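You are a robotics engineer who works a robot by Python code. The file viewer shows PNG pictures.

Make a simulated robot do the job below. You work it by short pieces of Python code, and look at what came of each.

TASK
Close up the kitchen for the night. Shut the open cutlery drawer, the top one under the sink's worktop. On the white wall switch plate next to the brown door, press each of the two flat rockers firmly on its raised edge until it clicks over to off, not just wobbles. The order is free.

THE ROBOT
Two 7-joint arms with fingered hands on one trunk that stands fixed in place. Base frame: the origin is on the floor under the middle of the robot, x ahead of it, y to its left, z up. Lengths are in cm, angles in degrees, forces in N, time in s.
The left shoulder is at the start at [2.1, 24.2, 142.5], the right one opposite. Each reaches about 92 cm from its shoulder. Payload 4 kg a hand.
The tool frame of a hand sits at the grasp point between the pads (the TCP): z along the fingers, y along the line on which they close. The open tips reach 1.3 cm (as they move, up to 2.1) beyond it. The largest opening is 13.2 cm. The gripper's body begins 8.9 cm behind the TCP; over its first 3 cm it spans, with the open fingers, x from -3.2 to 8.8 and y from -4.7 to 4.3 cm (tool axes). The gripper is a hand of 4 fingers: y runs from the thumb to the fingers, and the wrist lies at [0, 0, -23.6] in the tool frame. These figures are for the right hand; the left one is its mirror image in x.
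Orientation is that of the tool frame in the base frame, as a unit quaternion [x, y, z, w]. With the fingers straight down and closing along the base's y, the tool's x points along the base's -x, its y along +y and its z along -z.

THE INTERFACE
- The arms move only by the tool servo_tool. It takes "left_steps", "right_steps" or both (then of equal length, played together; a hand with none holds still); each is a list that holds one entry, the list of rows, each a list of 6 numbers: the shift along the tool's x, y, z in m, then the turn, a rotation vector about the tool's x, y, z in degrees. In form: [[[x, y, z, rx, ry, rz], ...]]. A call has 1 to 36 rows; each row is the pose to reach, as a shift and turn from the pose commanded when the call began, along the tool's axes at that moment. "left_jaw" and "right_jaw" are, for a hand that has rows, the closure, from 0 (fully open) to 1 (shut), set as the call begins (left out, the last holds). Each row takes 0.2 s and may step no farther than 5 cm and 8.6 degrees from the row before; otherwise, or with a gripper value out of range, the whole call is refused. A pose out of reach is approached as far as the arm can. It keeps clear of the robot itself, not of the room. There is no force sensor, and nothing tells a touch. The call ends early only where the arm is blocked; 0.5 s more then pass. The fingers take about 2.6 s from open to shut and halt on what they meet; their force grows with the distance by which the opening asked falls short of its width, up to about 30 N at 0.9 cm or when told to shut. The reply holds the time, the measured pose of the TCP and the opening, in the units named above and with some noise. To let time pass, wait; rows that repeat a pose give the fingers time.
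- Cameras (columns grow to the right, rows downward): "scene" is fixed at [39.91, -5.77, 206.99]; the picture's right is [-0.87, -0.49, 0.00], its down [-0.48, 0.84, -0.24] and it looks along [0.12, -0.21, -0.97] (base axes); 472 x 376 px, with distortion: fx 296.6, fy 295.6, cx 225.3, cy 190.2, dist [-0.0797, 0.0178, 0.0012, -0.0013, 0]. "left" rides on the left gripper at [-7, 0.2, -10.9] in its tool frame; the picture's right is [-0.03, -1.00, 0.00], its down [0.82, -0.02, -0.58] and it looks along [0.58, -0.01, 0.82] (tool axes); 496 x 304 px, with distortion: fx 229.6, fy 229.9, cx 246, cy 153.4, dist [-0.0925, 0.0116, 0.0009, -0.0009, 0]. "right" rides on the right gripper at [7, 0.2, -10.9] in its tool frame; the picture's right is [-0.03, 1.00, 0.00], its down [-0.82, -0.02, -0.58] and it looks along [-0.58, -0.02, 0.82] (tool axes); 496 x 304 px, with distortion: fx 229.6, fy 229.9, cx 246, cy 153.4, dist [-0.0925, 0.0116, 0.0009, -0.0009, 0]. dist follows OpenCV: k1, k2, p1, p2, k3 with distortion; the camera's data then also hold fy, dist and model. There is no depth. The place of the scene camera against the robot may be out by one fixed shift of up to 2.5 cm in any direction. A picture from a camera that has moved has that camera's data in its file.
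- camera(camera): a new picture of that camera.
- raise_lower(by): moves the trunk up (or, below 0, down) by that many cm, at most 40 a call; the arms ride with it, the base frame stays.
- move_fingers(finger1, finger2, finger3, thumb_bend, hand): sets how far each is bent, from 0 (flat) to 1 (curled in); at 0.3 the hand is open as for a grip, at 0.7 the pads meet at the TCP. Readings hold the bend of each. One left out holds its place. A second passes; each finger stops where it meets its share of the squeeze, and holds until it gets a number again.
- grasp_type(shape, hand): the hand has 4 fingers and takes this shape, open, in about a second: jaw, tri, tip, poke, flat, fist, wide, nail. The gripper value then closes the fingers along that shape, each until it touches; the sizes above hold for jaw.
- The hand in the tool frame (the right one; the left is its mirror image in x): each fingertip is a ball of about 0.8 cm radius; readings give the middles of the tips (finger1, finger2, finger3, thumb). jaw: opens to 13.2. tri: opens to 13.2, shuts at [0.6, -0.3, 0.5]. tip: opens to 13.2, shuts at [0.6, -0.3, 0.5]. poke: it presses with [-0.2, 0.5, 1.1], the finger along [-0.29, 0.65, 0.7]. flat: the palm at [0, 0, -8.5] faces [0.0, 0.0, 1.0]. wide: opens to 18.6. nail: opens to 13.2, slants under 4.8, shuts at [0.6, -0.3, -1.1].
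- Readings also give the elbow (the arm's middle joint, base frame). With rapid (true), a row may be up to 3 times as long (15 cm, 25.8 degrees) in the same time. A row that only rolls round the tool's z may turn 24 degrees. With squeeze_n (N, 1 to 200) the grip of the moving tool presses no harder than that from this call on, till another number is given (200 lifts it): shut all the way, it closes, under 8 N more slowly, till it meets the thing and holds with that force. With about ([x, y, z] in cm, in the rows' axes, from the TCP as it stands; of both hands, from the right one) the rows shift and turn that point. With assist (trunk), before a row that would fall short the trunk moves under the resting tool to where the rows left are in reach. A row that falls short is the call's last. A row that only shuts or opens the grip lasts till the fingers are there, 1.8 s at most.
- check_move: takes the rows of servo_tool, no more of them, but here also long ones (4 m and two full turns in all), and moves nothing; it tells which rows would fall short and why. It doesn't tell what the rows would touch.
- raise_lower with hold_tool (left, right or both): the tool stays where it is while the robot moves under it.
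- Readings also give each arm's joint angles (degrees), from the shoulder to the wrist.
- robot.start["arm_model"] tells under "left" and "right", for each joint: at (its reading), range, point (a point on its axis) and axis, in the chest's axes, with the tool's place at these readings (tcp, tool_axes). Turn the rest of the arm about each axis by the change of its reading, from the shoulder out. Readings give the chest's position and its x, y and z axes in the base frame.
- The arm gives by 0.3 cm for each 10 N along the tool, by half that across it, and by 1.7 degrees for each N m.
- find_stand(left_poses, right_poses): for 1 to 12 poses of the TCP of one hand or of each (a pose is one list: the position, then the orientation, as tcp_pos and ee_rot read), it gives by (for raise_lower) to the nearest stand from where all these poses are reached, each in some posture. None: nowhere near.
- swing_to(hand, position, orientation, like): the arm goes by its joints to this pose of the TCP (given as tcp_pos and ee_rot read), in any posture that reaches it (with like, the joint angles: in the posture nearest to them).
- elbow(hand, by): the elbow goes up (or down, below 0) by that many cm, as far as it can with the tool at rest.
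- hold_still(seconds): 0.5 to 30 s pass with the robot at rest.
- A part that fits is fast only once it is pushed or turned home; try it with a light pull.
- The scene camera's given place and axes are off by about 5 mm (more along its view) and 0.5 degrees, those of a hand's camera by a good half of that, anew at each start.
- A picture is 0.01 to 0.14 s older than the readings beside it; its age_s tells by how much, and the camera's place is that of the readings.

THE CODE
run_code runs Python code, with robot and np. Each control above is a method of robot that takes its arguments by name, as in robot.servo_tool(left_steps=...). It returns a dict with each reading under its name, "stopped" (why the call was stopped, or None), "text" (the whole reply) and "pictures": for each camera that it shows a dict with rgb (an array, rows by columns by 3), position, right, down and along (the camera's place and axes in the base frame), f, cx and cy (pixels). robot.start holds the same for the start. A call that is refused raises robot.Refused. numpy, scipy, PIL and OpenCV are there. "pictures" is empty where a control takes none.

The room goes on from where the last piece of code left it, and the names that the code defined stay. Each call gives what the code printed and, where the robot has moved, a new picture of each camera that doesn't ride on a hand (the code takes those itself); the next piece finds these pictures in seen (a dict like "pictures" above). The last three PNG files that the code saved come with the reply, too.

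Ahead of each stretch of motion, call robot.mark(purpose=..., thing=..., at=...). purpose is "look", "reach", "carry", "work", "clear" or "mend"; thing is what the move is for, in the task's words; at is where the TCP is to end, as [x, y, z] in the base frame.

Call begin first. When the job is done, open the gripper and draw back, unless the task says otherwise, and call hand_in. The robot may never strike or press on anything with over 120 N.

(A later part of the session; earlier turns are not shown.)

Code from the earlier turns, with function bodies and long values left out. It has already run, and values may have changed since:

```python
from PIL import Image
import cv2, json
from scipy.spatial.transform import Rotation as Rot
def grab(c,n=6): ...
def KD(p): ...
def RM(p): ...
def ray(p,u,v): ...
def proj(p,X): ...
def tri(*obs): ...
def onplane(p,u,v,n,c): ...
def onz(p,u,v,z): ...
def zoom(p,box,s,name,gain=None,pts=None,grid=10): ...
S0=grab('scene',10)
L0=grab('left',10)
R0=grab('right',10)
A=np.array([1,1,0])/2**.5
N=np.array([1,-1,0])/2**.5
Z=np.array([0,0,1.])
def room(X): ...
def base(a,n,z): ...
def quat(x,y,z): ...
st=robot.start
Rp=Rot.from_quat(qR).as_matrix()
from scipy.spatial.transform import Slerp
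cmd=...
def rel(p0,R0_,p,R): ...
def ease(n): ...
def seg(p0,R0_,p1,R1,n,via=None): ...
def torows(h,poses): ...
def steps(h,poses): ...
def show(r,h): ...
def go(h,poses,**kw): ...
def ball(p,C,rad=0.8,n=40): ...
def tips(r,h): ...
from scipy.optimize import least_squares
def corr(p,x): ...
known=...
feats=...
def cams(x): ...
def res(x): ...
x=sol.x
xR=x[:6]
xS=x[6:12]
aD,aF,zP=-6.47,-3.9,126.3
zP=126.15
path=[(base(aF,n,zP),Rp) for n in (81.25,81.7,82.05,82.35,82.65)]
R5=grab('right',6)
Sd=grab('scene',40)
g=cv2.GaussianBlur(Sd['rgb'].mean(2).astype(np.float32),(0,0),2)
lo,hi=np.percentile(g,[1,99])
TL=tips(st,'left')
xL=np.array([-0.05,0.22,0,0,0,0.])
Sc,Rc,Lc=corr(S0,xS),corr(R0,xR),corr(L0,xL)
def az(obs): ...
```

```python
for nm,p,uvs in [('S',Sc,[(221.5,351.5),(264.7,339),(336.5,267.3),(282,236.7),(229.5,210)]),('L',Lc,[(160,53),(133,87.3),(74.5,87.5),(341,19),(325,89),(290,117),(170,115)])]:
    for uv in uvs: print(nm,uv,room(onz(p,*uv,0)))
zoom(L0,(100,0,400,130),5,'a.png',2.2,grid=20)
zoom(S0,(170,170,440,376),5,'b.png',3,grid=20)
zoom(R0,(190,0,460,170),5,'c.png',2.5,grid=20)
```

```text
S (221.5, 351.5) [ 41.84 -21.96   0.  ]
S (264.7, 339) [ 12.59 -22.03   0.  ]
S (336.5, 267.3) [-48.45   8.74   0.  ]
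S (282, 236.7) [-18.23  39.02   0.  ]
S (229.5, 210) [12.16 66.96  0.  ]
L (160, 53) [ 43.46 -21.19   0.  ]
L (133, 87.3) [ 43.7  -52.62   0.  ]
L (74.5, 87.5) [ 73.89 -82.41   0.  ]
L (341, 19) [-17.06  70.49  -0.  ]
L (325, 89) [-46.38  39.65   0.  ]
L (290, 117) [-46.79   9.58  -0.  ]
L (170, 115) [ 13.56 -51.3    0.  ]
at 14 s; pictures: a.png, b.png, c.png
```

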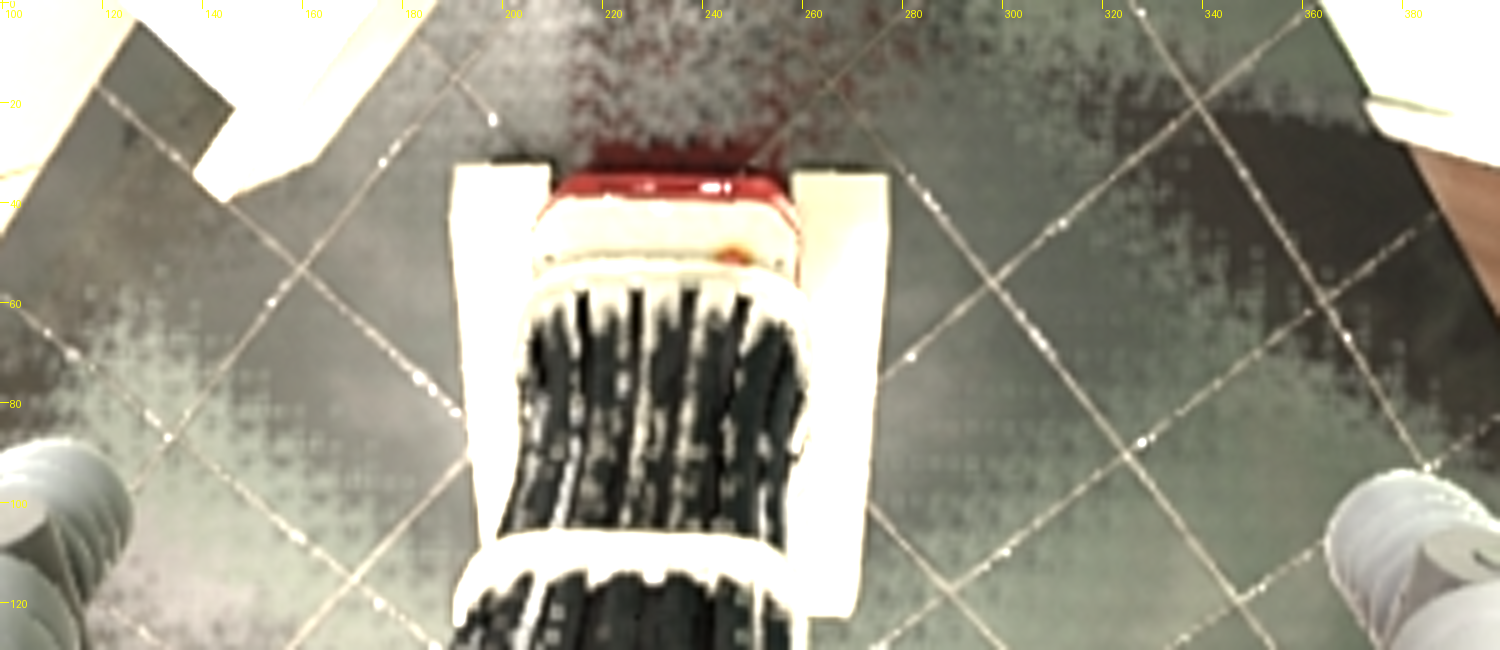

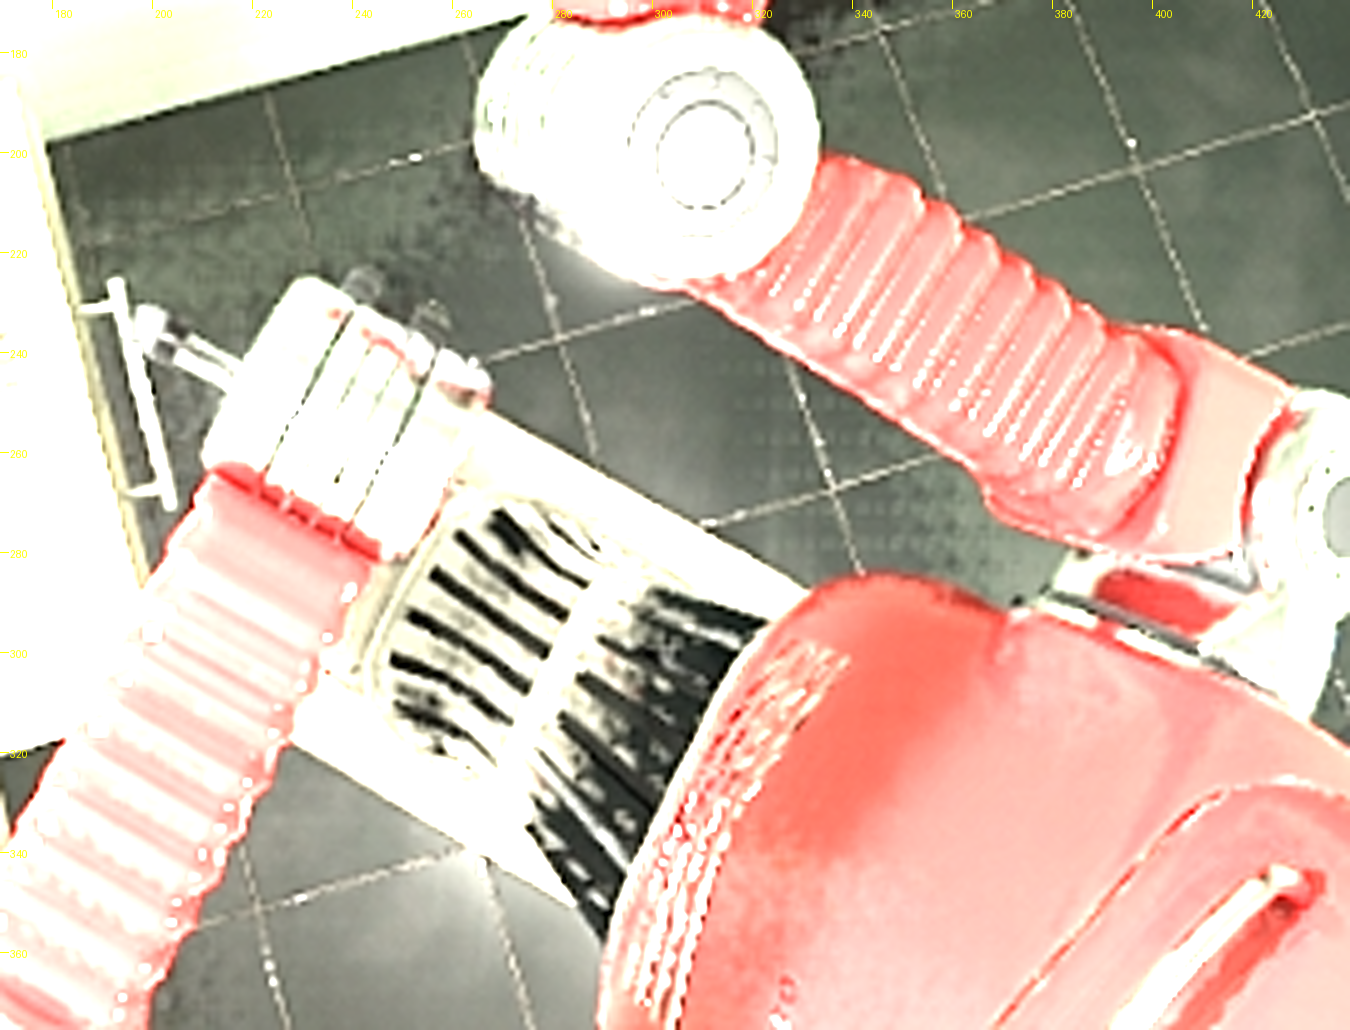

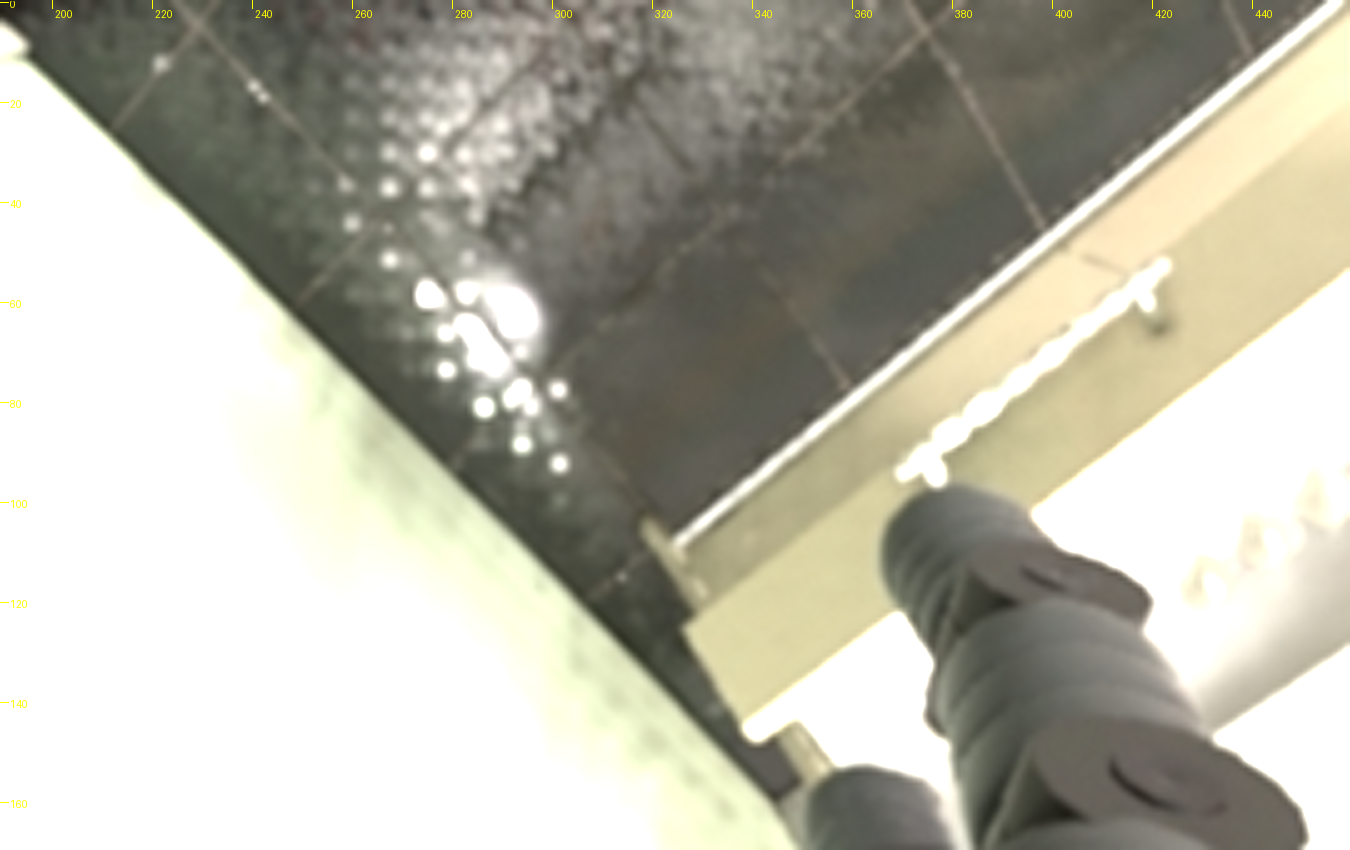

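```python
tiles={'S':[(221.5,351.7),(265.7,339.1),(336.1,266.9),(280.7,237.5),(228.9,207.1),(345.5,176.1),(397.5,203.3),(432.5,192.3)],
'L':[(159.7,52.9),(133.5,86.7),(189.9,15.5),(170.1,115.7),(298.1,55.9),(339.1,19.7),(324.9,90.5),(364.5,59.3),(289.7,117.1),(347.5,119.7),(74.5,87.5)],
'R0':[(229.1,4.7),(375.1,5.5)]}
cc={'S':Sc,'L':Lc,'R0':Rc}
tobs=[]
for k,l in tiles.items():
    for uv in l:
        q=room(onz(cc[k],*uv,0));ij=np.round((q[:2]-[12.7,9])/30);tobs.append((k,uv,ij))
lines={'wt_top':[('S',109,196),('S',134,322),('S',143.5,372),('R0',440,150.5),('R0',490,115.5),('L',19,0),('L',0,52)],
'wt_bot':[('S',136.5,326),('S',146.5,372),('R0',433,146),('R0',490,108),('L',27.5,0),('L',0.5,77)],
'door_bot':[('S',168,322),('S',171.5,337),('R0',326.5,108.7),('R0',400,48.3),('R0',458,0.5),('L',126,5),('L',81,78)],
'f_top':[('S',172,186),('S',195.5,289),('R0',338,145),('R0',400,98.3),('R0',494,27),('L',144.5,39.5),('L',174,0)],
'f_top_in':[('S',167.7,187),('S',191.7,295),('R0',340.5,148),('R0',401,104),('R0',494,33.5),('L',138.5,34.5),('L',165,0)],
'f_bot':[('S',178.5,200),('S',198.5,283),('R0',326,125),('R0',460,19),('L',162.3,31.3),('L',187,0)],
'gap':[('L',48.3,1),('L',24,59.5),('L',8,103)]}
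knownL=[('L',TL[0],(108.5,102.3)),('L',TL[1],(125.5,157)),('L',TL[2],(360,161.5)),('L',TL[3],(380.5,108.3))]
print(proj(L0,TL))
l0=np.array([[63.5,91.6],[63.7,88.5],[69,10],[38.5,87.3],[40.3,87.2],[38.5,73],[69,73]])
nX=len(feats)*3
def res2(x):
    C=cams(x[:24]);C['L']=corr(L0,x[24:30]);g=x[30:34];Ls=x[34:48].reshape(-1,2);X=x[48:].reshape(-1,3)
    o=[x[:3]/0.3,x[3:6]/0.3,x[6:9]/1.3,x[9:12]/0.4,x[12:15]/0.05,x[15:18]/0.08,x[18:21]/0.05,x[21:24]/0.08,x[24:27]/0.3,x[27:30]/0.35]
    th=np.radians(45+g[3]);A_=np.array([np.cos(th),np.sin(th),0]);N_=np.array([np.sin(th),-np.cos(th),0])
    for k,P,uv in known+knownL:o.append((proj(C[k],P)[0]-uv)/(1.5 if k!='S' else 0.7))
    for P,f in zip(X,feats.values()):
        for k,uv in f.items():o.append((proj(C[k],P)[0]-uv)/0.6)
    for k,uv,ij in tobs:o.append((proj(C[k],(g[0]+g[2]*ij[0])*A_+(g[1]+g[2]*ij[1])*N_)[0]-uv)/0.5)
    for (a,z),l in zip(Ls,lines.values()):
        for k,u,v in l:
            oo,d=ray(C[k],u,v);nn=np.cross(N_,a*A_+z*Z-oo);nn/=np.linalg.norm(nn);o.append([nn@d*C[k]['f']/0.6])
    o.append([(Ls[6,0]-Ls[2,0])/0.1,(Ls[3,0]-Ls[5,0])/0.1,(Ls[0,0]-Ls[1,0])/0.1,(Ls[3,1]-Ls[4,1])/0.1])
    return np.concatenate(o)
sol2=least_squares(res2,np.r_[x[:24],xL,12.7,9,30,0,l0.ravel(),x[24:]],loss='soft_l1')
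y=sol2.x;print(sol2.cost,len(sol2.fun),np.abs(sol2.fun).max());print('R',y[:6],'S',y[6:12],'L',y[24:30],'grid',y[30:34])
cov=np.linalg.inv(sol2.jac.T@sol2.jac);sd=np.sqrt(np.diag(cov))
for k,v,s in zip(lines,y[34:48].reshape(-1,2),sd[34:48].reshape(-1,2)):print(k,v,s)
for k,P in zip(feats,y[48:].reshape(-1,3)):print(k,room(P))
```

```text
[[108.45 106.38]
 [125.47 161.17]
 [359.4  165.12]
 [378.69 112.53]]
26.363155709997155 207 3.0549921809191694
R [-0.06 -0.28  0.26 -0.05  0.46 -0.  ] S [-0.99  0.3  -1.92  0.22  0.03  0.03] L [-0.06  0.14  0.08 -0.35  0.05  0.06] grid [12.59  8.27 30.31  0.1 ]
wt_top [64.27 91.15] [0.37 0.52]
wt_bot [64.29 88.23] [0.37 0.52]
door_bot [69.24 11.69] [0.64 1.41]
f_top [38.56 87.43] [0.21 0.35]
f_top_in [40.3  87.44] [0.24 0.35]
f_bot [38.55 73.39] [0.22 0.57]
gap [69.24 71.98] [0.65 1.07]
screwD [ -8.18  83.94 124.29]
screwF [ -2.08  83.96 124.33]
ptd [ -9.34  84.37 128.54]
pbd [ -9.32  84.27 120.11]
Dtd [ -7.62  83.47 126.98]
Dbd [ -7.62  83.94 121.53]
st [ -5.08  83.22 126.96]
sb [ -5.07  83.78 121.58]
Ftf [ -2.42  83.1  126.88]
corner [38.55 68.89 87.56]
h1 [34.5  51.06 81.14]
h2 [34.74 31.24 80.99]
sp1 [61.92 37.26 77.47]
sp4 [61.66 22.13 77.59]
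at 14 s; pictures: none, as the robot has not moved
```

```python
P=base(aF,71.5,126.3)
path=seg(*cmd['right'],P,Rp,7)
chk=robot.check_move(right_steps=[torows('right',path)])['text'];print(chk)
if chk.startswith('every row is in reach'):
    robot.mark(purpose='clear',thing='wall switch plate',at=[float(v) for v in P])
    r=go('right',path)
    r=robot.grasp_type(shape='jaw',hand='right');show(r,'right');show(r,'left')
    print(seen['scene']['rgb'].mean(), grab('scene',2)['rgb'].mean(), grab('right',2)['rgb'].mean())
```

```text
every row is in reach
right fingertips at the last pose, as now bent (base frame): [[44.1, -52.2, 125.4], [46.6, -49.7, 125.4], [46.6, -49.7, 127.6], [48.1, -53.6, 126.3]]
right t 15.4 stopped None room [ -4.07  71.52 126.43] cmd [ -3.9  71.5 126.3] rot err [-0.15  0.13  0.06]
  tips [[1.81, 1.07, -3.31], [-1.79, 1.09, -3.34], [-1.82, -1.09, -3.21], [-0.02, 0.09, 0.44]] bend [0.81, 0.81, 0.81, 0.31] joints [111.0, -15.3, 144.9, 128.6, 35.3, -74.5, 37.1] elbow [ 13.16  36.78 152.34]
right t 16.3 stopped None room [ -4.05  71.51 126.43] cmd [ -3.9  71.5 126.3] rot err [-0.15  0.13  0.06]
  tips [[1.79, 7.26, 0.55], [-1.78, 7.16, 0.59], [-1.78, -7.21, 0.53], [1.68, -7.16, 0.62]] bend [0.31, 0.31, 0.31, 0.31] joints [111.0, -15.3, 144.9, 128.6, 35.3, -74.5, 37.2] elbow [ 13.16  36.78 152.34]
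left t 16.3 stopped None room [ 23.09  32.55 136.89] cmd [ 22.98  32.7  137.02] rot err [0.   0.11 0.  ]
  tips [[-1.87, 7.37, 0.48], [1.84, 7.43, 0.47], [1.79, -7.38, 0.48], [-1.87, -7.36, 0.49]] bend [0.3, 0.3, 0.3, 0.3] joints [107.7, 6.2, -80.0, 91.9, -71.8, 100.8, -1.1] elbow [ 42.87   7.71 153.52]
0.35965485635292704 0.35929987077773773 0.3101876414827391
at 16 s; pictures: scene
```

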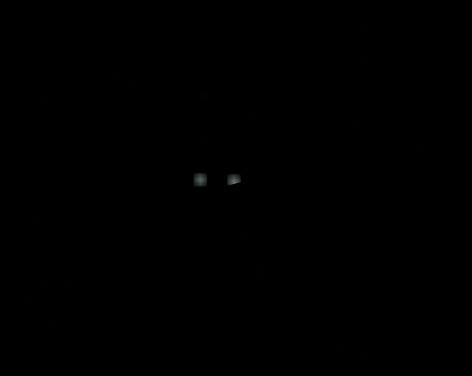

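```python
AM=st['arm_model']['left'];Cp=np.array(r['chest position']);Cax=np.array(r['chest axes']).T
def fk(q):
    R=np.eye(3);t=np.zeros(3);pts=[];axs=[]
    for qi,q0,pt,ax in zip(q,AM['at'],AM['point'],AM['axis']):
        pt=np.array(pt);ax=np.array(ax)
        pts.append(Cp+Cax@(R@pt+t));axs.append(Cax@R@ax)
        Ri=Rot.from_rotvec(np.radians(qi-q0)*ax/np.linalg.norm(ax)).as_matrix()
        t=t+R@(pt-Ri@pt);R=R@Ri
    return Cp+Cax@(R@np.array(AM['tcp'])+t),Cax@R@np.array(AM['tool_axes']).T,np.array(pts),np.array(axs)
def ik(q,p,R):
    q=np.array(q,float)
    for _ in range(40):
        P,Rt,pts,axs=fk(q)
        e=np.r_[(p-P)/30,Rot.from_matrix(R@Rt.T).as_rotvec()]
        J=np.vstack([np.cross(axs,P-pts).T/30,axs.T])
        q+=np.degrees(J.T@np.linalg.solve(J@J.T+1e-4*np.eye(6),e))
        if np.linalg.norm(e)<1e-4:break
    return q,np.linalg.norm(e)
def oriL(pitch,yaw):
    p,yw=np.radians([pitch,yaw]);d=np.cos(yw)*A+np.sin(yw)*N
    z=np.cos(p)*d-np.sin(p)*Z;xx=np.cross(Z,d);return np.array([xx,np.cross(z,xx),z]).T
boxes={'drawer':([38.5,13.6,73.4],[70,68.9,87.4]),'handle':([33.8,31,80.3],[38.5,51.3,81.8]),'top':([64.2,-60,88.1],[130,72,91.3]),'cab':([69,-60,0],[130,72,88]),'stuff':([70,-60,91],[130,72,112])}
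def dbox(P,b):
    q=np.array([room(p) for p in P]);return np.linalg.norm(np.maximum(np.maximum(np.array(b[0])-q,q-np.array(b[1])),0),axis=1).min()
hand=np.array([[x_,y_,z_] for x_ in(-3.5,0,3.5) for y_ in(-4.6,0,5) for z_ in np.linspace(-13.8,1.4,7)]+[[x_,y_,z_] for x_ in(-9,-6) for y_ in(-2,2) for z_ in(-13,-9)]+[[5*np.cos(t),5*np.sin(t),z_] for t in np.arange(0,6.28,0.785) for z_ in(-16,-20,-24,-28)])
def sim(q,poses,every=2,bx=boxes):
    for i,(p,R) in enumerate(poses):
        q,e=ik(q,p,R)
        if i%every==0 or i==len(poses)-1:
            _,_,pts,_=fk(q);H=p+hand@R.T;arm=np.array([pts[3]+(pts[5]-pts[3])*s for s in np.linspace(0,1,8)])
            print(i,'tcp',room(p).round(0),'q',q.round(0),'elb',pts[3].round(0),'wr',pts[5].round(0),{k:(round(dbox(H,b),1),round(dbox(arm,b)-6)) for k,b in bx.items() if k in('drawer','handle','top')},'' if e<1e-3 else 'FAIL')
    return q
tipL=np.array([1.8,4.1,1.4])  # leading fingertip, flat hand (estimate)
def pose_at(aface,n,z,R): return (base(aface-0.8,n,z)-R@tipL,R)
qL=np.array(r['left_joint angles'])
Ra=oriL(42,12);Rb=oriL(42,20)
Pa=pose_at(35.5,22,80,Ra)
path=seg(*cmd['left'],*Pa,22,via=base(24,26,88))
print(steps('left',path));q1=sim(qL,path)
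push=seg(*Pa,*pose_at(71,22,80,Rb),12)
sim(q1,push)
print(robot.check_move(left_steps=[torows('left',path+push)])['text'])
```

```text
(np.float64(4.501850826237819), np.float64(4.738087948218884))
0 tcp [ 23.  32. 136.] q [107.   6. -81.  93. -73. 100.  -1.] elb [ 36.  25. 153.] wr [ 39.  -7. 159.] {'drawer': (np.float64(47.8), 60), 'handle': (np.float64(52.6), 69), 'top': (np.float64(55.5), 59)} 
2 tcp [ 23.  32. 131.] q [103.   7. -85.  98. -78.  97.  -1.] elb [ 37.  25. 151.] wr [ 38.  -7. 154.] {'drawer': (np.float64(43.1), 58), 'handle': (np.float64(47.9), 66), 'top': (np.float64(51.8), 57)} 
4 tcp [ 23.  31. 123.] q [ 99.   6. -92. 103. -85.  94.  -2.] elb [ 37.  25. 148.] wr [ 37.  -8. 147.] {'drawer': (np.float64(36.4), 54), 'handle': (np.float64(41.1), 60), 'top': (np.float64(46.7), 54)} 
6 tcp [ 24.  30. 115.] q [  94.    4. -101.  105.  -95.   90.   -3.] elb [ 38.  24. 144.] wr [ 35.  -8. 138.] {'drawer': (np.float64(28.6), 48), 'handle': (np.float64(32.9), 52), 'top': (np.float64(41.4), 51)} 
8 tcp [ 25.  28. 106.] q [  88.    1. -111.  104. -105.   87.   -4.] elb [ 37.  22. 140.] wr [ 33.  -8. 128.] {'drawer': (np.float64(20.6), 40), 'handle': (np.float64(24.3), 44), 'top': (np.float64(36.8), 47)} 
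10 tcp [25. 27. 98.] q [  81.   -4. -121.   99. -115.   84.   -6.] elb [ 37.  19. 136.] wr [ 30.  -8. 119.] {'drawer': (np.float64(13.5), 33), 'handle': (np.float64(16.5), 36), 'top': (np.float64(33.8), 44)} 
12 tcp [26. 26. 91.] q [  75.   -8. -131.   91. -122.   82.   -8.] elb [ 35.  17. 131.] wr [ 28.  -8. 111.] {'drawer': (np.float64(8.3), 28), 'handle': (np.float64(10.3), 30), 'top': (np.float64(32.3), 42)} 
14 tcp [28. 25. 85.] q [  68.  -12. -139.   83. -128.   81.  -11.] elb [ 33.  15. 128.] wr [ 26.  -7. 104.] {'drawer': (np.float64(5.9), 24), 'handle': (np.float64(6.5), 25), 'top': (np.float64(31.6), 41)} 
16 tcp [29. 24. 82.] q [  63.  -14. -145.   76. -132.   80.  -13.] elb [ 31.  14. 125.] wr [25. -6. 99.] {'drawer': (np.float64(4.8), 22), 'handle': (np.float64(4.2), 23), 'top': (np.float64(30.8), 40)} 
18 tcp [30. 23. 79.] q [  59.  -16. -150.   71. -135.   79.  -16.] elb [ 29.  13. 123.] wr [24. -5. 96.] {'drawer': (np.float64(3.8), 20), 'handle': (np.float64(3.6), 21), 'top': (np.float64(30.1), 40)} 
20 tcp [30. 23. 78.] q [  57.  -16. -152.   67. -137.   79.  -17.] elb [ 28.  13. 122.] wr [23. -4. 94.] {'drawer': (np.float64(3.1), 19), 'handle': (np.float64(3.7), 20), 'top': (np.float64(29.6), 39)} 
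21 tcp [31. 23. 78.] q [  56.  -17. -153.   67. -137.   79.  -17.] elb [ 28.  13. 121.] wr [23. -4. 94.] {'drawer': (np.float64(2.9), 19), 'handle': (np.float64(3.7), 20), 'top': (np.float64(29.5), 39)} 
0 tcp [32. 23. 78.] q [  57.  -16. -154.   67. -138.   78.  -17.] elb [ 29.  13. 122.] wr [24. -3. 94.] {'drawer': (np.float64(1.7), 18), 'handle': (np.float64(3.7), 19), 'top': (np.float64(28.3), 39)} 
2 tcp [37. 23. 78.] q [  60.  -12. -155.   68. -140.   73.  -18.] elb [ 30.  16. 123.] wr [27.  1. 94.] {'drawer': (np.float64(0.0), 14), 'handle': (np.float64(4.1), 16), 'top': (np.float64(23.6), 36)} 
4 tcp [44. 23. 78.] q [  63.   -6. -157.   67. -143.   66.  -19.] elb [ 32.  19. 124.] wr [32.  6. 94.] {'drawer': (np.float64(0.0), 7), 'handle': (np.float64(1.8), 13), 'top': (np.float64(16.7), 30)} 
6 tcp [53. 23. 78.] q [  65.   -1. -160.   62. -147.   56.  -21.] elb [ 33.  23. 125.] wr [38. 13. 94.] {'drawer': (np.float64(0.0), 1), 'handle': (np.float64(4.3), 12), 'top': (np.float64(9.9), 23)} 
8 tcp [60. 22. 78.] q [  64.    3. -162.   53. -149.   45.  -24.] elb [ 33.  25. 124.] wr [43. 19. 94.] {'drawer': (np.float64(0.0), 0), 'handle': (np.float64(9.4), 13), 'top': (np.float64(4.8), 15)} 
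10 tcp [65. 22. 78.] q [  62.    5. -163.   43. -148.   36.  -28.] elb [ 32.  26. 123.] wr [46. 22. 94.] {'drawer': (np.float64(0.0), 0), 'handle': (np.float64(13.9), 15), 'top': (np.float64(1.3), 10)} 
11 tcp [66. 22. 78.] q [  61.    5. -163.   40. -148.   34.  -29.] elb [ 31.  26. 123.] wr [47. 23. 94.] {'drawer': (np.float64(0.0), 0), 'handle': (np.float64(15.0), 16), 'top': (np.float64(0.7), 9)} 
left hand would fall short: row 2, 3, 4, 5, 6, 7, 8, 9, 10, 11, 12, 13, 14, 15, 16, 17, 18, 19, 20, 21, 22, 23, 24, 25, 26, 27, 28, 29, 30, 31 (row 2: the arm would meet the other arm; short by 1.1 cm and 1.0 degrees; another posture of the arm reaches the last pose; with assist the robot looks for a place from which the rows are in reach)
left fingertips at the last pose, as now bent (base frame): [[68.0, 31.6, 83.1], [66.5, 34.8, 83.1], [57.5, 30.6, 72.1], [59.0, 27.4, 72.1]]
at 16 s; pictures: scene
```

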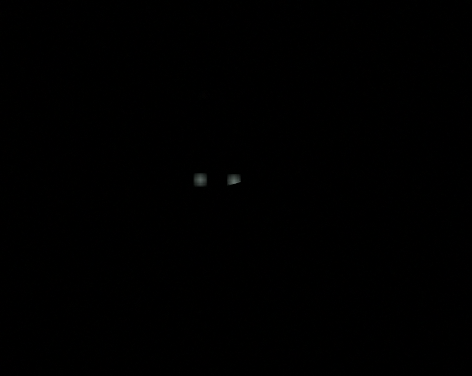

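```python
rng=np.array(AM['range'])
def ik(q,p,R):
    q=np.array(q,float)
    for _ in range(80):
        P,Rt,pts,axs=fk(q)
        e=np.r_[(p-P)/30,Rot.from_matrix(R@Rt.T).as_rotvec()]
        J=np.vstack([np.cross(axs,P-pts).T/30,axs.T]);w=np.ones(7)
        for _ in range(2):
            Jw=J*w;dq=np.degrees(w*(Jw.T@np.linalg.solve(Jw@Jw.T+1e-4*np.eye(6),e)))
            w[((q+dq<rng[:,0]+3)&(dq<0))|((q+dq>rng[:,1]-3)&(dq>0))]=0
        q+=np.clip(dq,-10,10)
        if np.linalg.norm(e)<1e-4:break
    return q,np.linalg.norm(e)
def bez(P,R0_,R1_,n):
    P=np.array(P);t=np.linspace(0,1,400)[:,None]
    C=(1-t)**3*P[0]+3*t*(1-t)**2*P[1]+3*t*t*(1-t)*P[2]+t**3*P[3]
    L=np.r_[0,np.cumsum(np.linalg.norm(np.diff(C,axis=0),axis=1))];L/=L[-1]
    sl=Slerp([0,1],Rot.from_matrix([R0_,R1_]))
    return [(np.array([np.interp(s,L,C[:,k]) for k in range(3)]),sl(min(s,1)).as_matrix()) for s in ease(n)]
Ra=oriL(38,5);Rb=oriL(33,15)
Pa=pose_at(35.5,22,79,Ra)
path=bez([cmd['left'][0],base(33,22,132),base(22,22,88),Pa[0]],cmd['left'][1],Ra,22)
print(steps('left',path));q1=sim(qL,path)
push=seg(*Pa,*pose_at(71,22,79,Rb),12)
sim(q1,push)
print(robot.check_move(left_steps=[torows('left',path+push)])['text'])
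```

```text
(np.float64(4.167326395261075), np.float64(4.589962582237417))
0 tcp [ 24.  32. 137.] q [107.   7. -80.  93. -72. 101.  -2.] elb [ 36.  26. 154.] wr [ 39.  -6. 160.] {'drawer': (np.float64(48.7), 60), 'handle': (np.float64(53.7), 69), 'top': (np.float64(56.0), 60)} 
2 tcp [ 25.  30. 135.] q [106.  10. -82.  99. -74. 101.  -3.] elb [ 36.  28. 153.] wr [ 38.  -5. 158.] {'drawer': (np.float64(46.7), 60), 'handle': (np.float64(51.9), 69), 'top': (np.float64(53.5), 58)} 
4 tcp [ 27.  28. 130.] q [104.  13. -86. 106. -78. 100.  -3.] elb [ 36.  29. 151.] wr [ 37.  -4. 154.] {'drawer': (np.float64(42.6), 58), 'handle': (np.float64(47.4), 66), 'top': (np.float64(49.5), 56)} 
6 tcp [ 27.  26. 124.] q [100.  13. -92. 112. -86.  99.  -3.] elb [ 37.  29. 149.] wr [ 35.  -4. 147.] {'drawer': (np.float64(36.5), 55), 'handle': (np.float64(40.8), 60), 'top': (np.float64(44.7), 54)} 
8 tcp [ 28.  24. 116.] q [  96.   10. -102.  115.  -96.   97.   -2.] elb [ 37.  27. 145.] wr [ 32.  -4. 139.] {'drawer': (np.float64(29.3), 48), 'handle': (np.float64(33.1), 53), 'top': (np.float64(39.9), 51)} 
10 tcp [ 27.  23. 108.] q [  90.    4. -112.  113. -107.   95.   -2.] elb [ 38.  24. 141.] wr [ 30.  -6. 129.] {'drawer': (np.float64(21.9), 41), 'handle': (np.float64(25.1), 45), 'top': (np.float64(35.8), 48)} 
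12 tcp [ 27.  23. 100.] q [  83.   -3. -123.  106. -116.   94.   -2.] elb [ 37.  20. 136.] wr [ 27.  -7. 120.] {'drawer': (np.float64(15.2), 34), 'handle': (np.float64(17.5), 37), 'top': (np.float64(33.2), 45)} 
14 tcp [27. 23. 92.] q [  74.  -10. -133.   94. -123.   92.   -5.] elb [ 35.  16. 131.] wr [ 25.  -8. 110.] {'drawer': (np.float64(9.4), 29), 'handle': (np.float64(11.7), 31), 'top': (np.float64(32.0), 43)} 
16 tcp [28. 23. 86.] q [  65.  -15. -141.   80. -128.   89.   -9.] elb [ 32.  13. 126.] wr [ 24.  -8. 102.] {'drawer': (np.float64(6.1), 25), 'handle': (np.float64(7.3), 26), 'top': (np.float64(31.7), 41)} 
18 tcp [29. 23. 80.] q [  55.  -16. -144.   66. -135.   87.  -16.] elb [ 28.  13. 121.] wr [24. -8. 96.] {'drawer': (np.float64(5.1), 21), 'handle': (np.float64(4.7), 22), 'top': (np.float64(31.2), 40)} 
20 tcp [30. 23. 77.] q [  48.  -16. -144.   55. -141.   85.  -22.] elb [ 25.  13. 118.] wr [24. -7. 92.] {'drawer': (np.float64(3.7), 19), 'handle': (np.float64(3.8), 20), 'top': (np.float64(30.3), 40)} 
21 tcp [31. 23. 77.] q [  46.  -16. -144.   52. -143.   84.  -24.] elb [ 25.  13. 117.] wr [24. -7. 91.] {'drawer': (np.float64(3.1), 19), 'handle': (np.float64(3.7), 19), 'top': (np.float64(30.0), 40)} 
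0 tcp [32. 23. 77.] q [  47.  -15. -144.   53. -144.   83.  -24.] elb [ 25.  14. 118.] wr [25. -6. 91.] {'drawer': (np.float64(1.9), 18), 'handle': (np.float64(3.7), 18), 'top': (np.float64(28.8), 39)} 
2 tcp [37. 23. 77.] q [  50.  -10. -144.   54. -146.   80.  -25.] elb [ 27.  16. 118.] wr [28. -2. 91.] {'drawer': (np.float64(0.0), 14), 'handle': (np.float64(3.9), 14), 'top': (np.float64(24.1), 36)} 
4 tcp [44. 23. 77.] q [  52.   -4. -144.   53. -150.   73.  -27.] elb [ 28.  20. 119.] wr [32.  4. 90.] {'drawer': (np.float64(0.0), 7), 'handle': (np.float64(0.2), 10), 'top': (np.float64(17.3), 31)} 
6 tcp [53. 23. 76.] q [  53.    1. -144.   47. -155.   64.  -31.] elb [ 29.  23. 119.] wr [38. 10. 90.] {'drawer': (np.float64(0.0), -1), 'handle': (np.float64(1.8), 8), 'top': (np.float64(10.7), 24)} 
8 tcp [60. 23. 76.] q [  50.    3. -143.   33. -157.   51.  -34.] elb [ 28.  24. 118.] wr [42. 16. 90.] {'drawer': (np.float64(0.0), -4), 'handle': (np.float64(8.4), 9), 'top': (np.float64(6.5), 17)} 
10 tcp [65. 23. 76.] q [  44.    0. -145.   13. -154.   37.  -40.] elb [ 25.  22. 115.] wr [45. 20. 90.] {'drawer': (np.float64(0.0), -4), 'handle': (np.float64(12.2), 11), 'top': (np.float64(3.7), 12)} FAIL
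11 tcp [66. 23. 76.] q [  45.    0. -151.   13. -150.   35.  -38.] elb [ 25.  23. 116.] wr [45. 21. 90.] {'drawer': (np.float64(0.0), -3), 'handle': (np.float64(12.8), 12), 'top': (np.float64(3.1), 11)} FAIL
left hand would fall short: row 34 (row 34: the arm is stretched; short by 1.2 cm and 0.0 degrees; the last pose is in reach with the trunk moved by -10.0 cm; with assist the robot looks for a place from which the rows are in reach)
left fingertips at the last pose, as now bent (base frame): [[67.8, 31.6, 82.3], [66.0, 34.7, 82.3], [59.0, 30.7, 69.9], [60.8, 27.5, 69.9]]
at 16 s; pictures: scene
```

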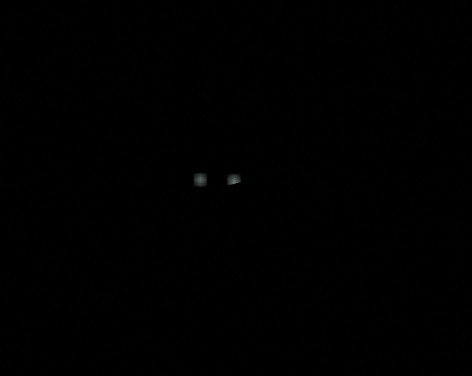

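```python
Cp0=Cp.copy();Cp=Cp0-[0,0,12]
Ra=oriL(38,5);Rb=oriL(33,12)
Pa=pose_at(35.5,22,79,Ra)
p_=cmd['left'][0]-[0,0,12]
path=bez([p_,base(33,22,121),base(22,22,86),Pa[0]],cmd['left'][1],Ra,20)
q1=sim(qL,path,3)
push=seg(*Pa,*pose_at(71,22,79,Rb),12)
sim(q1,push,3)
robot.mark(purpose='reach',thing='cutlery drawer front',at=[float(v) for v in Pa[0]])
r=robot.raise_lower(by=-12);print(r['text'])
r=robot.grasp_type(shape='flat',hand='left');show(r,'left');show(r,'right')
```

```text
0 tcp [ 24.  32. 125.] q [108.   7. -80.  93. -72. 101.  -2.] elb [ 36.  26. 142.] wr [ 39.  -6. 148.] {'drawer': (np.float64(37.1), 49), 'handle': (np.float64(41.8), 58), 'top': (np.float64(47.2), 48)} 
3 tcp [ 26.  29. 121.] q [106.  12. -83. 102. -75. 102.  -4.] elb [ 36.  28. 141.] wr [ 37.  -4. 145.] {'drawer': (np.float64(33.8), 48), 'handle': (np.float64(38.7), 56), 'top': (np.float64(43.3), 47)} 
6 tcp [ 27.  25. 113.] q [102.  12. -92. 113. -85. 100.  -4.] elb [ 37.  29. 138.] wr [ 34.  -4. 136.] {'drawer': (np.float64(26.2), 44), 'handle': (np.float64(30.2), 50), 'top': (np.float64(37.6), 44)} 
9 tcp [ 27.  23. 102.] q [  95.    5. -106.  116. -100.   99.   -3.] elb [ 37.  25. 133.] wr [ 30.  -6. 123.] {'drawer': (np.float64(16.8), 35), 'handle': (np.float64(19.7), 39), 'top': (np.float64(33.3), 40)} 
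12 tcp [27. 23. 91.] q [  86.   -5. -123.  109. -113.   98.   -3.] elb [ 37.  18. 127.] wr [ 26.  -8. 110.] {'drawer': (np.float64(8.6), 27), 'handle': (np.float64(11.2), 30), 'top': (np.float64(31.8), 37)} 
15 tcp [28. 23. 82.] q [  77.  -13. -136.   96. -122.   96.   -7.] elb [ 35.  14. 120.] wr [24. -8. 99.] {'drawer': (np.float64(5.8), 21), 'handle': (np.float64(5.9), 23), 'top': (np.float64(31.7), 36)} 
18 tcp [30. 23. 77.] q [  69.  -14. -142.   86. -130.   94.  -13.] elb [ 33.  14. 116.] wr [24. -7. 92.] {'drawer': (np.float64(3.7), 17), 'handle': (np.float64(3.8), 20), 'top': (np.float64(30.4), 34)} 
19 tcp [31. 23. 77.] q [  68.  -15. -143.   84. -130.   94.  -14.] elb [ 32.  13. 116.] wr [24. -7. 91.] {'drawer': (np.float64(3.1), 17), 'handle': (np.float64(3.7), 19), 'top': (np.float64(30.0), 34)} 
0 tcp [32. 23. 77.] q [  69.  -14. -144.   84. -131.   93.  -14.] elb [ 33.  14. 116.] wr [25. -6. 91.] {'drawer': (np.float64(1.9), 16), 'handle': (np.float64(3.7), 18), 'top': (np.float64(28.8), 34)} 
3 tcp [41. 23. 77.] q [  71.   -4. -144.   85. -139.   88.  -19.] elb [ 35.  20. 117.] wr [30.  0. 91.] {'drawer': (np.float64(0.0), 10), 'handle': (np.float64(1.8), 12), 'top': (np.float64(20.9), 29)} 
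6 tcp [53. 23. 76.] q [  73.    8. -144.   80. -149.   78.  -28.] elb [ 35.  27. 118.] wr [38. 10. 90.] {'drawer': (np.float64(0.0), -1), 'handle': (np.float64(1.6), 8), 'top': (np.float64(10.8), 22)} 
9 tcp [63. 23. 76.] q [  72.   14. -144.   69. -155.   65.  -33.] elb [ 34.  31. 118.] wr [45. 17. 89.] {'drawer': (np.float64(0.0), -4), 'handle': (np.float64(10.3), 9), 'top': (np.float64(4.9), 14)} 
11 tcp [66. 23. 76.] q [  72.   15. -144.   64. -156.   60.  -35.] elb [ 34.  32. 117.] wr [47. 20. 89.] {'drawer': (np.float64(0.0), -4), 'handle': (np.float64(11.7), 11), 'top': (np.float64(3.2), 11)} 
clock: 18.3
left_tcp_pos: [39.24, -6.78, 125.08]
left_ee_rot: [0.0, 1.0, 0.0, 0.0]
left_opening: 13.16
left_shape: jaw
left_bend: [0.3, 0.3, 0.3, 0.3]
left_fingertips: [[-1.87, 7.37, 0.48], [1.84, 7.43, 0.47], [1.79, -7.38, 0.48], [-1.87, -7.36, 0.49]]
left_joint angles: [108.5, 6.3, -79.6, 92.7, -71.8, 100.9, -0.2]
left_elbow: [36.22, 25.06, 141.69]
right_tcp_pos: [47.84, -53.25, 114.64]
right_ee_rot: [-0.27, 0.655, -0.653, 0.27]
right_opening: 13.21
right_shape: jaw
right_bend: [0.3, 0.3, 0.3, 0.3]
right_fingertips: [[1.76, 7.38, 0.66], [-1.84, 7.38, 0.55], [-1.82, -7.41, 0.56], [1.87, -7.39, 0.43]]
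right_joint angles: [111.7, -15.5, 144.8, 129.2, 35.4, -75.0, 37.8]
right_elbow: [35.73, -16.49, 140.24]
trunk travel left (down, up): [-53.0, 22.5]
chest position: [0.51, 0.07, 130.43]
chest axes: [[0.9998, 0.0, -0.0193], [0.0, 1.0, 0.0001], [0.0193, -0.0001, 0.9998]]
left t 19.2 stopped None room [ 22.97  32.65 124.91] cmd [ 22.98  32.7  137.02] rot err [0.   0.11 0.  ]
  tips [[-1.84, 3.18, 1.71], [1.81, 1.34, 1.47], [1.79, -1.29, 1.46], [-1.83, 2.2, 0.26]] bend [0.51, 0.62, 0.62, 0.71] joints [108.4, 6.3, -79.7, 92.8, -71.8, 100.9, -0.2] elbow [ 43.06   7.88 141.75]
right t 19.2 stopped None room [ -3.96  71.33 114.44] cmd [ -3.9  71.5 126.3] rot err [-0.15  0.13  0.06]
  tips [[1.76, 7.38, 0.66], [-1.84, 7.38, 0.55], [-1.82, -7.41, 0.56], [1.87, -7.39, 0.43]] bend [0.3, 0.3, 0.3, 0.3] joints [111.6, -15.5, 144.9, 129.3, 35.4, -75.1, 37.8] elbow [ 13.6   36.93 140.24]
at 19 s; pictures: scene
```

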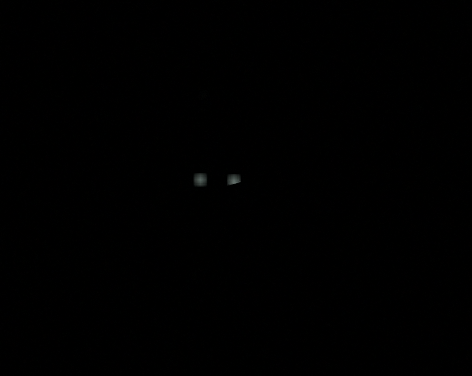

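```python
for h in cmd: cmd[h]=(cmd[h][0]-[0,0,12],cmd[h][1])
Cp=np.array(r['chest position']);Cax=np.array(r['chest axes']).T;qL=np.array(r['left_joint angles'])
print(fk(qL)[0],r['left_tcp_pos'])
tipL=np.array([-1.84,3.18,1.71])
Ra=oriL(36,8);Rb=oriL(32,15)
Pa=pose_at(35.5,24,79.3,Ra)
path=bez([cmd['left'][0],base(33,22,121),base(22,22,86),Pa[0]],cmd['left'][1],Ra,20)
print(steps('left',path))
q1=sim(qL,path,4)
push=seg(*Pa,*pose_at(71,24,79.3,Rb),12)
sim(q1,push,4)
chk=robot.check_move(left_steps=[torows('left',path+push)])['text'];print(chk)
def face(r):
    T=np.array([room(t) for t in tips(r,'left')]);print('  tips room',T.round(2).tolist(),'-> face at',round(T[:,0].max()+0.8,2),'lag',(room(cmd['left'][0])-room(np.array(r['left_tcp_pos']))).round(2))
if chk.startswith('every row is in reach'):
    robot.mark(purpose='reach',thing='cutlery drawer front',at=[float(v) for v in Pa[0]])
    r=go('left',path);face(r);print(r['text'])
```

```text
[ 39.14  -6.67 125.07] [39.33, -6.84, 124.91]
(np.float64(3.7172940491097983), np.float64(5.282878302794516))
0 tcp [ 24.  32. 125.] q [108.   7. -80.  94. -72. 101.  -1.] elb [ 36.  26. 142.] wr [ 39.  -6. 148.] {'drawer': (np.float64(37.1), 48), 'handle': (np.float64(41.9), 58), 'top': (np.float64(47.2), 48)} 
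4 tcp [ 27.  27. 119.] q [106.  12. -85. 107. -78. 102.  -4.] elb [ 36.  29. 140.] wr [ 36.  -4. 143.] {'drawer': (np.float64(31.9), 47), 'handle': (np.float64(36.5), 55), 'top': (np.float64(41.6), 46)} 
8 tcp [ 28.  24. 106.] q [  99.    8. -101.  117.  -95.  100.   -3.] elb [ 38.  26. 135.] wr [ 31.  -5. 128.] {'drawer': (np.float64(20.3), 38), 'handle': (np.float64(23.5), 43), 'top': (np.float64(34.6), 42)} 
12 tcp [27. 22. 92.] q [  88.   -6. -123.  112. -114.   99.   -2.] elb [ 37.  18. 127.] wr [ 25.  -7. 110.] {'drawer': (np.float64(9.1), 27), 'handle': (np.float64(11.8), 31), 'top': (np.float64(31.8), 38)} 
16 tcp [29. 22. 81.] q [  76.  -15. -141.   96. -126.   96.   -6.] elb [ 34.  14. 119.] wr [22. -6. 96.] {'drawer': (np.float64(4.6), 20), 'handle': (np.float64(5.9), 23), 'top': (np.float64(30.6), 35)} 
19 tcp [32. 22. 78.] q [  69.  -12. -143.   90. -135.   98.  -13.] elb [ 33.  15. 116.] wr [23. -4. 92.] {'drawer': (np.float64(2.2), 16), 'handle': (np.float64(5.2), 20), 'top': (np.float64(28.8), 32)} 
0 tcp [33. 22. 78.] q [  70.  -11. -144.   91. -136.   97.  -13.] elb [ 34.  16. 116.] wr [23. -4. 92.] {'drawer': (np.float64(1.0), 15), 'handle': (np.float64(5.2), 19), 'top': (np.float64(27.7), 32)} 
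4 tcp [45. 22. 78.] q [  73.    4. -144.   90. -148.   89.  -22.] elb [ 35.  25. 117.] wr [31.  6. 91.] {'drawer': (np.float64(0.0), 6), 'handle': (np.float64(2.1), 12), 'top': (np.float64(15.9), 26)} 
8 tcp [61. 21. 78.] q [  75.   17. -143.   79. -160.   70.  -32.] elb [ 35.  33. 119.] wr [42. 18. 90.] {'drawer': (np.float64(0.0), -3), 'handle': (np.float64(9.9), 11), 'top': (np.float64(4.9), 15)} 
11 tcp [68. 21. 78.] q [  75.   19. -145.   70. -161.   61.  -33.] elb [ 34.  34. 119.] wr [46. 23. 90.] {'drawer': (np.float64(0.0), -3), 'handle': (np.float64(14.7), 13), 'top': (np.float64(1.7), 10)} FAIL
every row is in reach
left fingertips at the last pose, as now bent (base frame): [[66.5, 32.8, 79.4], [63.6, 35.3, 77.9], [62.5, 34.6, 75.7], [65.0, 31.9, 79.3]]
left t 24.5 stopped None room [31.78 21.46 77.6 ] cmd [31.74 21.73 77.73] rot err [ 0.04  0.13 -0.15]
  tips [[-1.77, 3.64, 1.58], [1.83, 0.92, 1.47], [1.85, -0.9, 1.38], [-1.8, 2.54, 0.18]] bend [0.49, 0.64, 0.64, 0.75] joints [68.8, -10.3, -141.9, 91.4, -136.6, 99.8, -13.2] elbow [ 34.99  12.32 114.98]
  tips room [[34.93, 23.68, 79.61], [33.75, 19.88, 77.48], [32.62, 19.71, 76.06], [33.16, 23.47, 79.55]] -> face at 35.73 lag [-0.05  0.26  0.13]
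clock: 24.5
left_tcp_pos: [37.65, 7.3, 77.6]
left_ee_rot: [0.396, 0.798, 0.406, 0.202]
left_opening: 0.0
left_shape: flat
left_bend: [0.49, 0.64, 0.64, 0.75]
left_fingertips: [[-1.77, 3.64, 1.58], [1.83, 0.92, 1.47], [1.85, -0.9, 1.38], [-1.8, 2.54, 0.18]]
left_joint angles: [68.8, -10.3, -141.9, 91.4, -136.6, 99.8, -13.2]
left_elbow: [33.45, 16.03, 114.98]
right_tcp_pos: [47.64, -53.23, 114.42]
right_ee_rot: [-0.27, 0.655, -0.653, 0.27]
right_opening: 13.21
right_shape: jaw
right_bend: [0.3, 0.3, 0.3, 0.3]
right_fingertips: [[1.76, 7.38, 0.66], [-1.84, 7.38, 0.55], [-1.82, -7.41, 0.56], [1.87, -7.39, 0.43]]
right_joint angles: [111.8, -15.5, 144.8, 129.4, 35.3, -75.0, 37.8]
right_elbow: [35.8, -16.04, 140.28]
left joints allow a turn about the tool's z of: [160.0, -200.0]
trunk travel left (down, up): [-53.0, 22.5]
chest position: [0.69, 0.03, 130.27]
chest axes: [[0.9998, 0.0, -0.02], [0.0, 1.0, 0.0], [0.02, 0.0, 0.9998]]
at 24 s; pictures: scene
```

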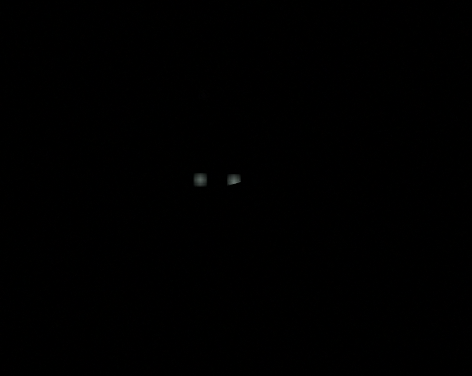

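```python
tipL=np.array([-1.77,3.64,1.58])
Pend=pose_at(67,23.8,79.4,Rb)
sl=Slerp([0,1],Rot.from_matrix([cmd['left'][1],Rb]))
d=np.array([1.0,1.2,1.2,1.4,1.7,2,2.2,2.3,2.3,2.3,2.3,2.3,2.2,2.0,1.7,1.4,1.0,0.8]);s_=np.cumsum(d)/d.sum()
path=[pose_at(35.7+(67-35.7)*s,23.8,79.4,sl(min(s,1)).as_matrix()) for s in s_]
print(steps('left',path))
chk=robot.check_move(left_steps=[torows('left',path+[pose_at(71,23.8,79.4,Rb)])])['text'];print(chk)
if chk.startswith('every row is in reach'):
    robot.mark(purpose='work',thing='push the cutlery drawer shut',at=[float(v) for v in pose_at(69,23.8,79.4,Rb)[0]])
    r=go('left',path);face(r)
```

```text
(np.float64(2.3331526690140345), np.float64(0.5923435429197462))
every row is in reach
left fingertips at the last pose, as now bent (base frame): [[66.4, 32.9, 79.4], [63.2, 35.2, 77.2], [62.3, 34.7, 75.7], [64.8, 32.0, 79.4]]
left t 28.6 stopped None room [63.3  21.21 77.01] cmd [63.5  21.24 77.15] rot err [ 0.42 -0.14  0.19]
  tips [[-1.81, 3.39, 1.74], [1.83, 0.92, 1.47], [1.85, -0.9, 1.38], [-1.81, 2.52, 0.3]] bend [0.5, 0.64, 0.64, 0.75] joints [74.1, 19.6, -142.4, 77.3, -163.2, 68.1, -33.0] elbow [ 48.29   0.16 118.23]
  tips room [[66.0, 23.83, 78.94], [65.45, 19.9, 77.0], [64.44, 19.6, 75.51], [64.37, 23.38, 78.97]] -> face at 66.8 lag [0.2  0.03 0.14]
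at 29 s; pictures: scene
```

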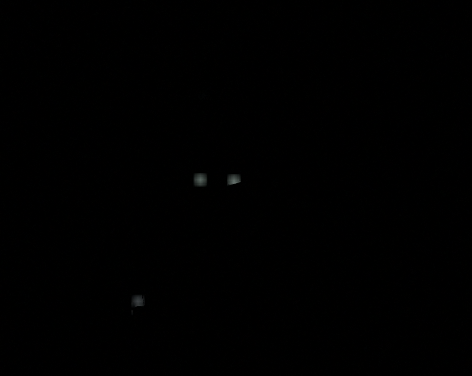

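```python
path=[pose_at(a,23.8,79.4,Rb) for a in (67.5,68.0,68.5,69.0,69.4)]
r=go('left',path);face(r)
```

```text
left t 30.1 stopped None room [65.34 21.06 77.17] cmd [65.9  21.24 77.15] rot err [ 0.18 -0.29  0.18]
  tips [[-1.81, 3.39, 1.74], [1.83, 0.92, 1.47], [1.85, -0.9, 1.38], [-1.79, 2.49, 0.09]] bend [0.5, 0.64, 0.64, 0.75] joints [74.2, 20.4, -142.6, 74.5, -163.7, 64.8, -33.6] elbow [ 48.85  -0.57 118.34]
  tips room [[68.02, 23.67, 79.11], [67.49, 19.75, 77.17], [66.49, 19.46, 75.67], [66.22, 23.15, 79.23]] -> face at 68.82 lag [ 0.56  0.19 -0.02]
at 30 s; pictures: scene
```

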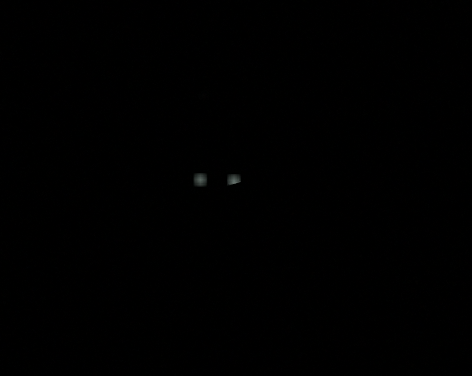

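```python
path=[pose_at(a,23.8,79.4,Rb) for a in (69.7,70.0)]
r=go('left',path);face(r);print(r['chest position'],r['chest axes'])
```

```text
left t 31.0 stopped None room [65.43 21.15 77.26] cmd [66.5  21.24 77.15] rot err [-0.46 -0.78  0.39]
  tips [[-1.81, 3.21, 1.71], [1.83, 0.92, 1.47], [1.85, -0.9, 1.38], [-1.77, 2.34, 0.14]] bend [0.51, 0.64, 0.64, 0.75] joints [74.0, 20.4, -142.8, 74.2, -164.7, 64.7, -33.2] elbow [ 48.57  -0.64 118.2 ]
  tips room [[67.95, 23.75, 79.1], [67.6, 19.86, 77.27], [66.61, 19.56, 75.77], [66.24, 23.22, 79.18]] -> face at 68.75 lag [ 1.07  0.09 -0.11]
[0.39, -0.14, 130.37] [[0.9998, 0.0, -0.018], [0.0, 1.0, 0.0011], [0.018, -0.0011, 0.9998]]
at 31 s; pictures: scene
```

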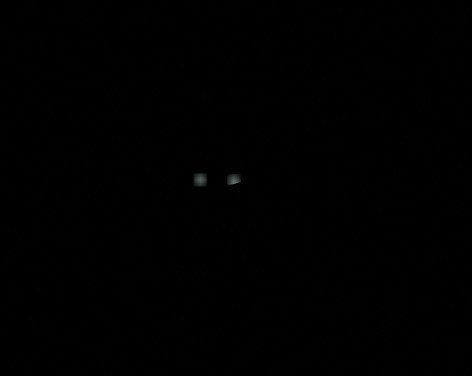

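```python
p0_=cmd['left'][0];Pf=base(47,21.5,86)
path=bez([p0_,p0_-7*A,base(52,21.3,80),Pf],Rb,oriL(38,12),10)
chk=robot.check_move(left_steps=[torows('left',path)])['text'];print(chk,steps('left',path))
if chk.startswith('every row is in reach'):
    robot.mark(purpose='clear',thing='cutlery drawer',at=[float(v) for v in Pf])
    r=go('left',path);face(r)
    r=robot.grasp_type(shape='jaw',hand='left');show(r,'left');face(r);show(r,'right');print(r['left_opening'],r['right_opening'])
    Lf=grab('left',4);Sf=grab('scene',4);print(Lf['rgb'].mean(),Sf['rgb'].mean())
    zoom(Lf,(0,0,496,304),2,'a.png',8,grid=0)
```

```text
every row is in reach
left fingertips at the last pose, as now bent (base frame): [[52.1, 18.4, 87.5], [48.7, 20.5, 85.9], [47.8, 19.9, 84.5], [50.7, 17.5, 87.8]] (np.float64(3.1127442933431686), np.float64(0.9449745913476996))
left t 33.5 stopped None room [46.86 21.52 86.1 ] cmd [47.  21.5 86. ] rot err [-0.1  -0.2  -0.03]
  tips [[-1.79, 3.5, 1.55], [1.83, 0.92, 1.47], [1.85, -0.9, 1.38], [-1.81, 2.63, 0.09]] bend [0.5, 0.64, 0.64, 0.3] joints [81.7, 16.6, -133.6, 107.6, -150.5, 93.6, -31.4] elbow [ 48.03   2.5  122.81]
  tips room [[49.78, 23.97, 87.91], [48.93, 20.09, 85.92], [47.77, 19.83, 84.54], [48.13, 23.64, 88.12]] -> face at 50.58 lag [ 0.14 -0.02 -0.1 ]
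left t 34.4 stopped None room [46.87 21.52 86.06] cmd [47.  21.5 86. ] rot err [-0.24 -0.25 -0.05]
  tips [[-1.77, 6.68, 0.97], [1.82, 7.07, 0.59], [1.79, -7.07, 0.57], [-1.82, -7.25, 0.62]] bend [0.33, 0.31, 0.31, 0.32] joints [81.6, 16.6, -133.7, 107.5, -150.6, 93.6, -31.4] elbow [ 48.03   2.5  122.81]
  tips room [[51.25, 24.26, 90.75], [51.95, 20.73, 91.28], [43.46, 18.97, 80.12], [42.63, 22.48, 79.95]] -> face at 52.75 lag [ 0.13 -0.02 -0.06]
right t 34.4 stopped None room [ -3.84  71.5  114.51] cmd [ -3.9  71.5 114.3] rot err [-0.15  0.13  0.06]
  tips [[1.76, 7.38, 0.66], [-1.84, 7.38, 0.55], [-1.82, -7.41, 0.56], [1.87, -7.39, 0.43]] bend [0.3, 0.3, 0.3, 0.3] joints [111.7, -15.5, 144.8, 129.3, 35.3, -75.0, 37.8] elbow [ 13.97  36.66 140.28]
12.51 13.21
0.35459387821873234 0.359715429288376
at 34 s; pictures: scene, a.png
```

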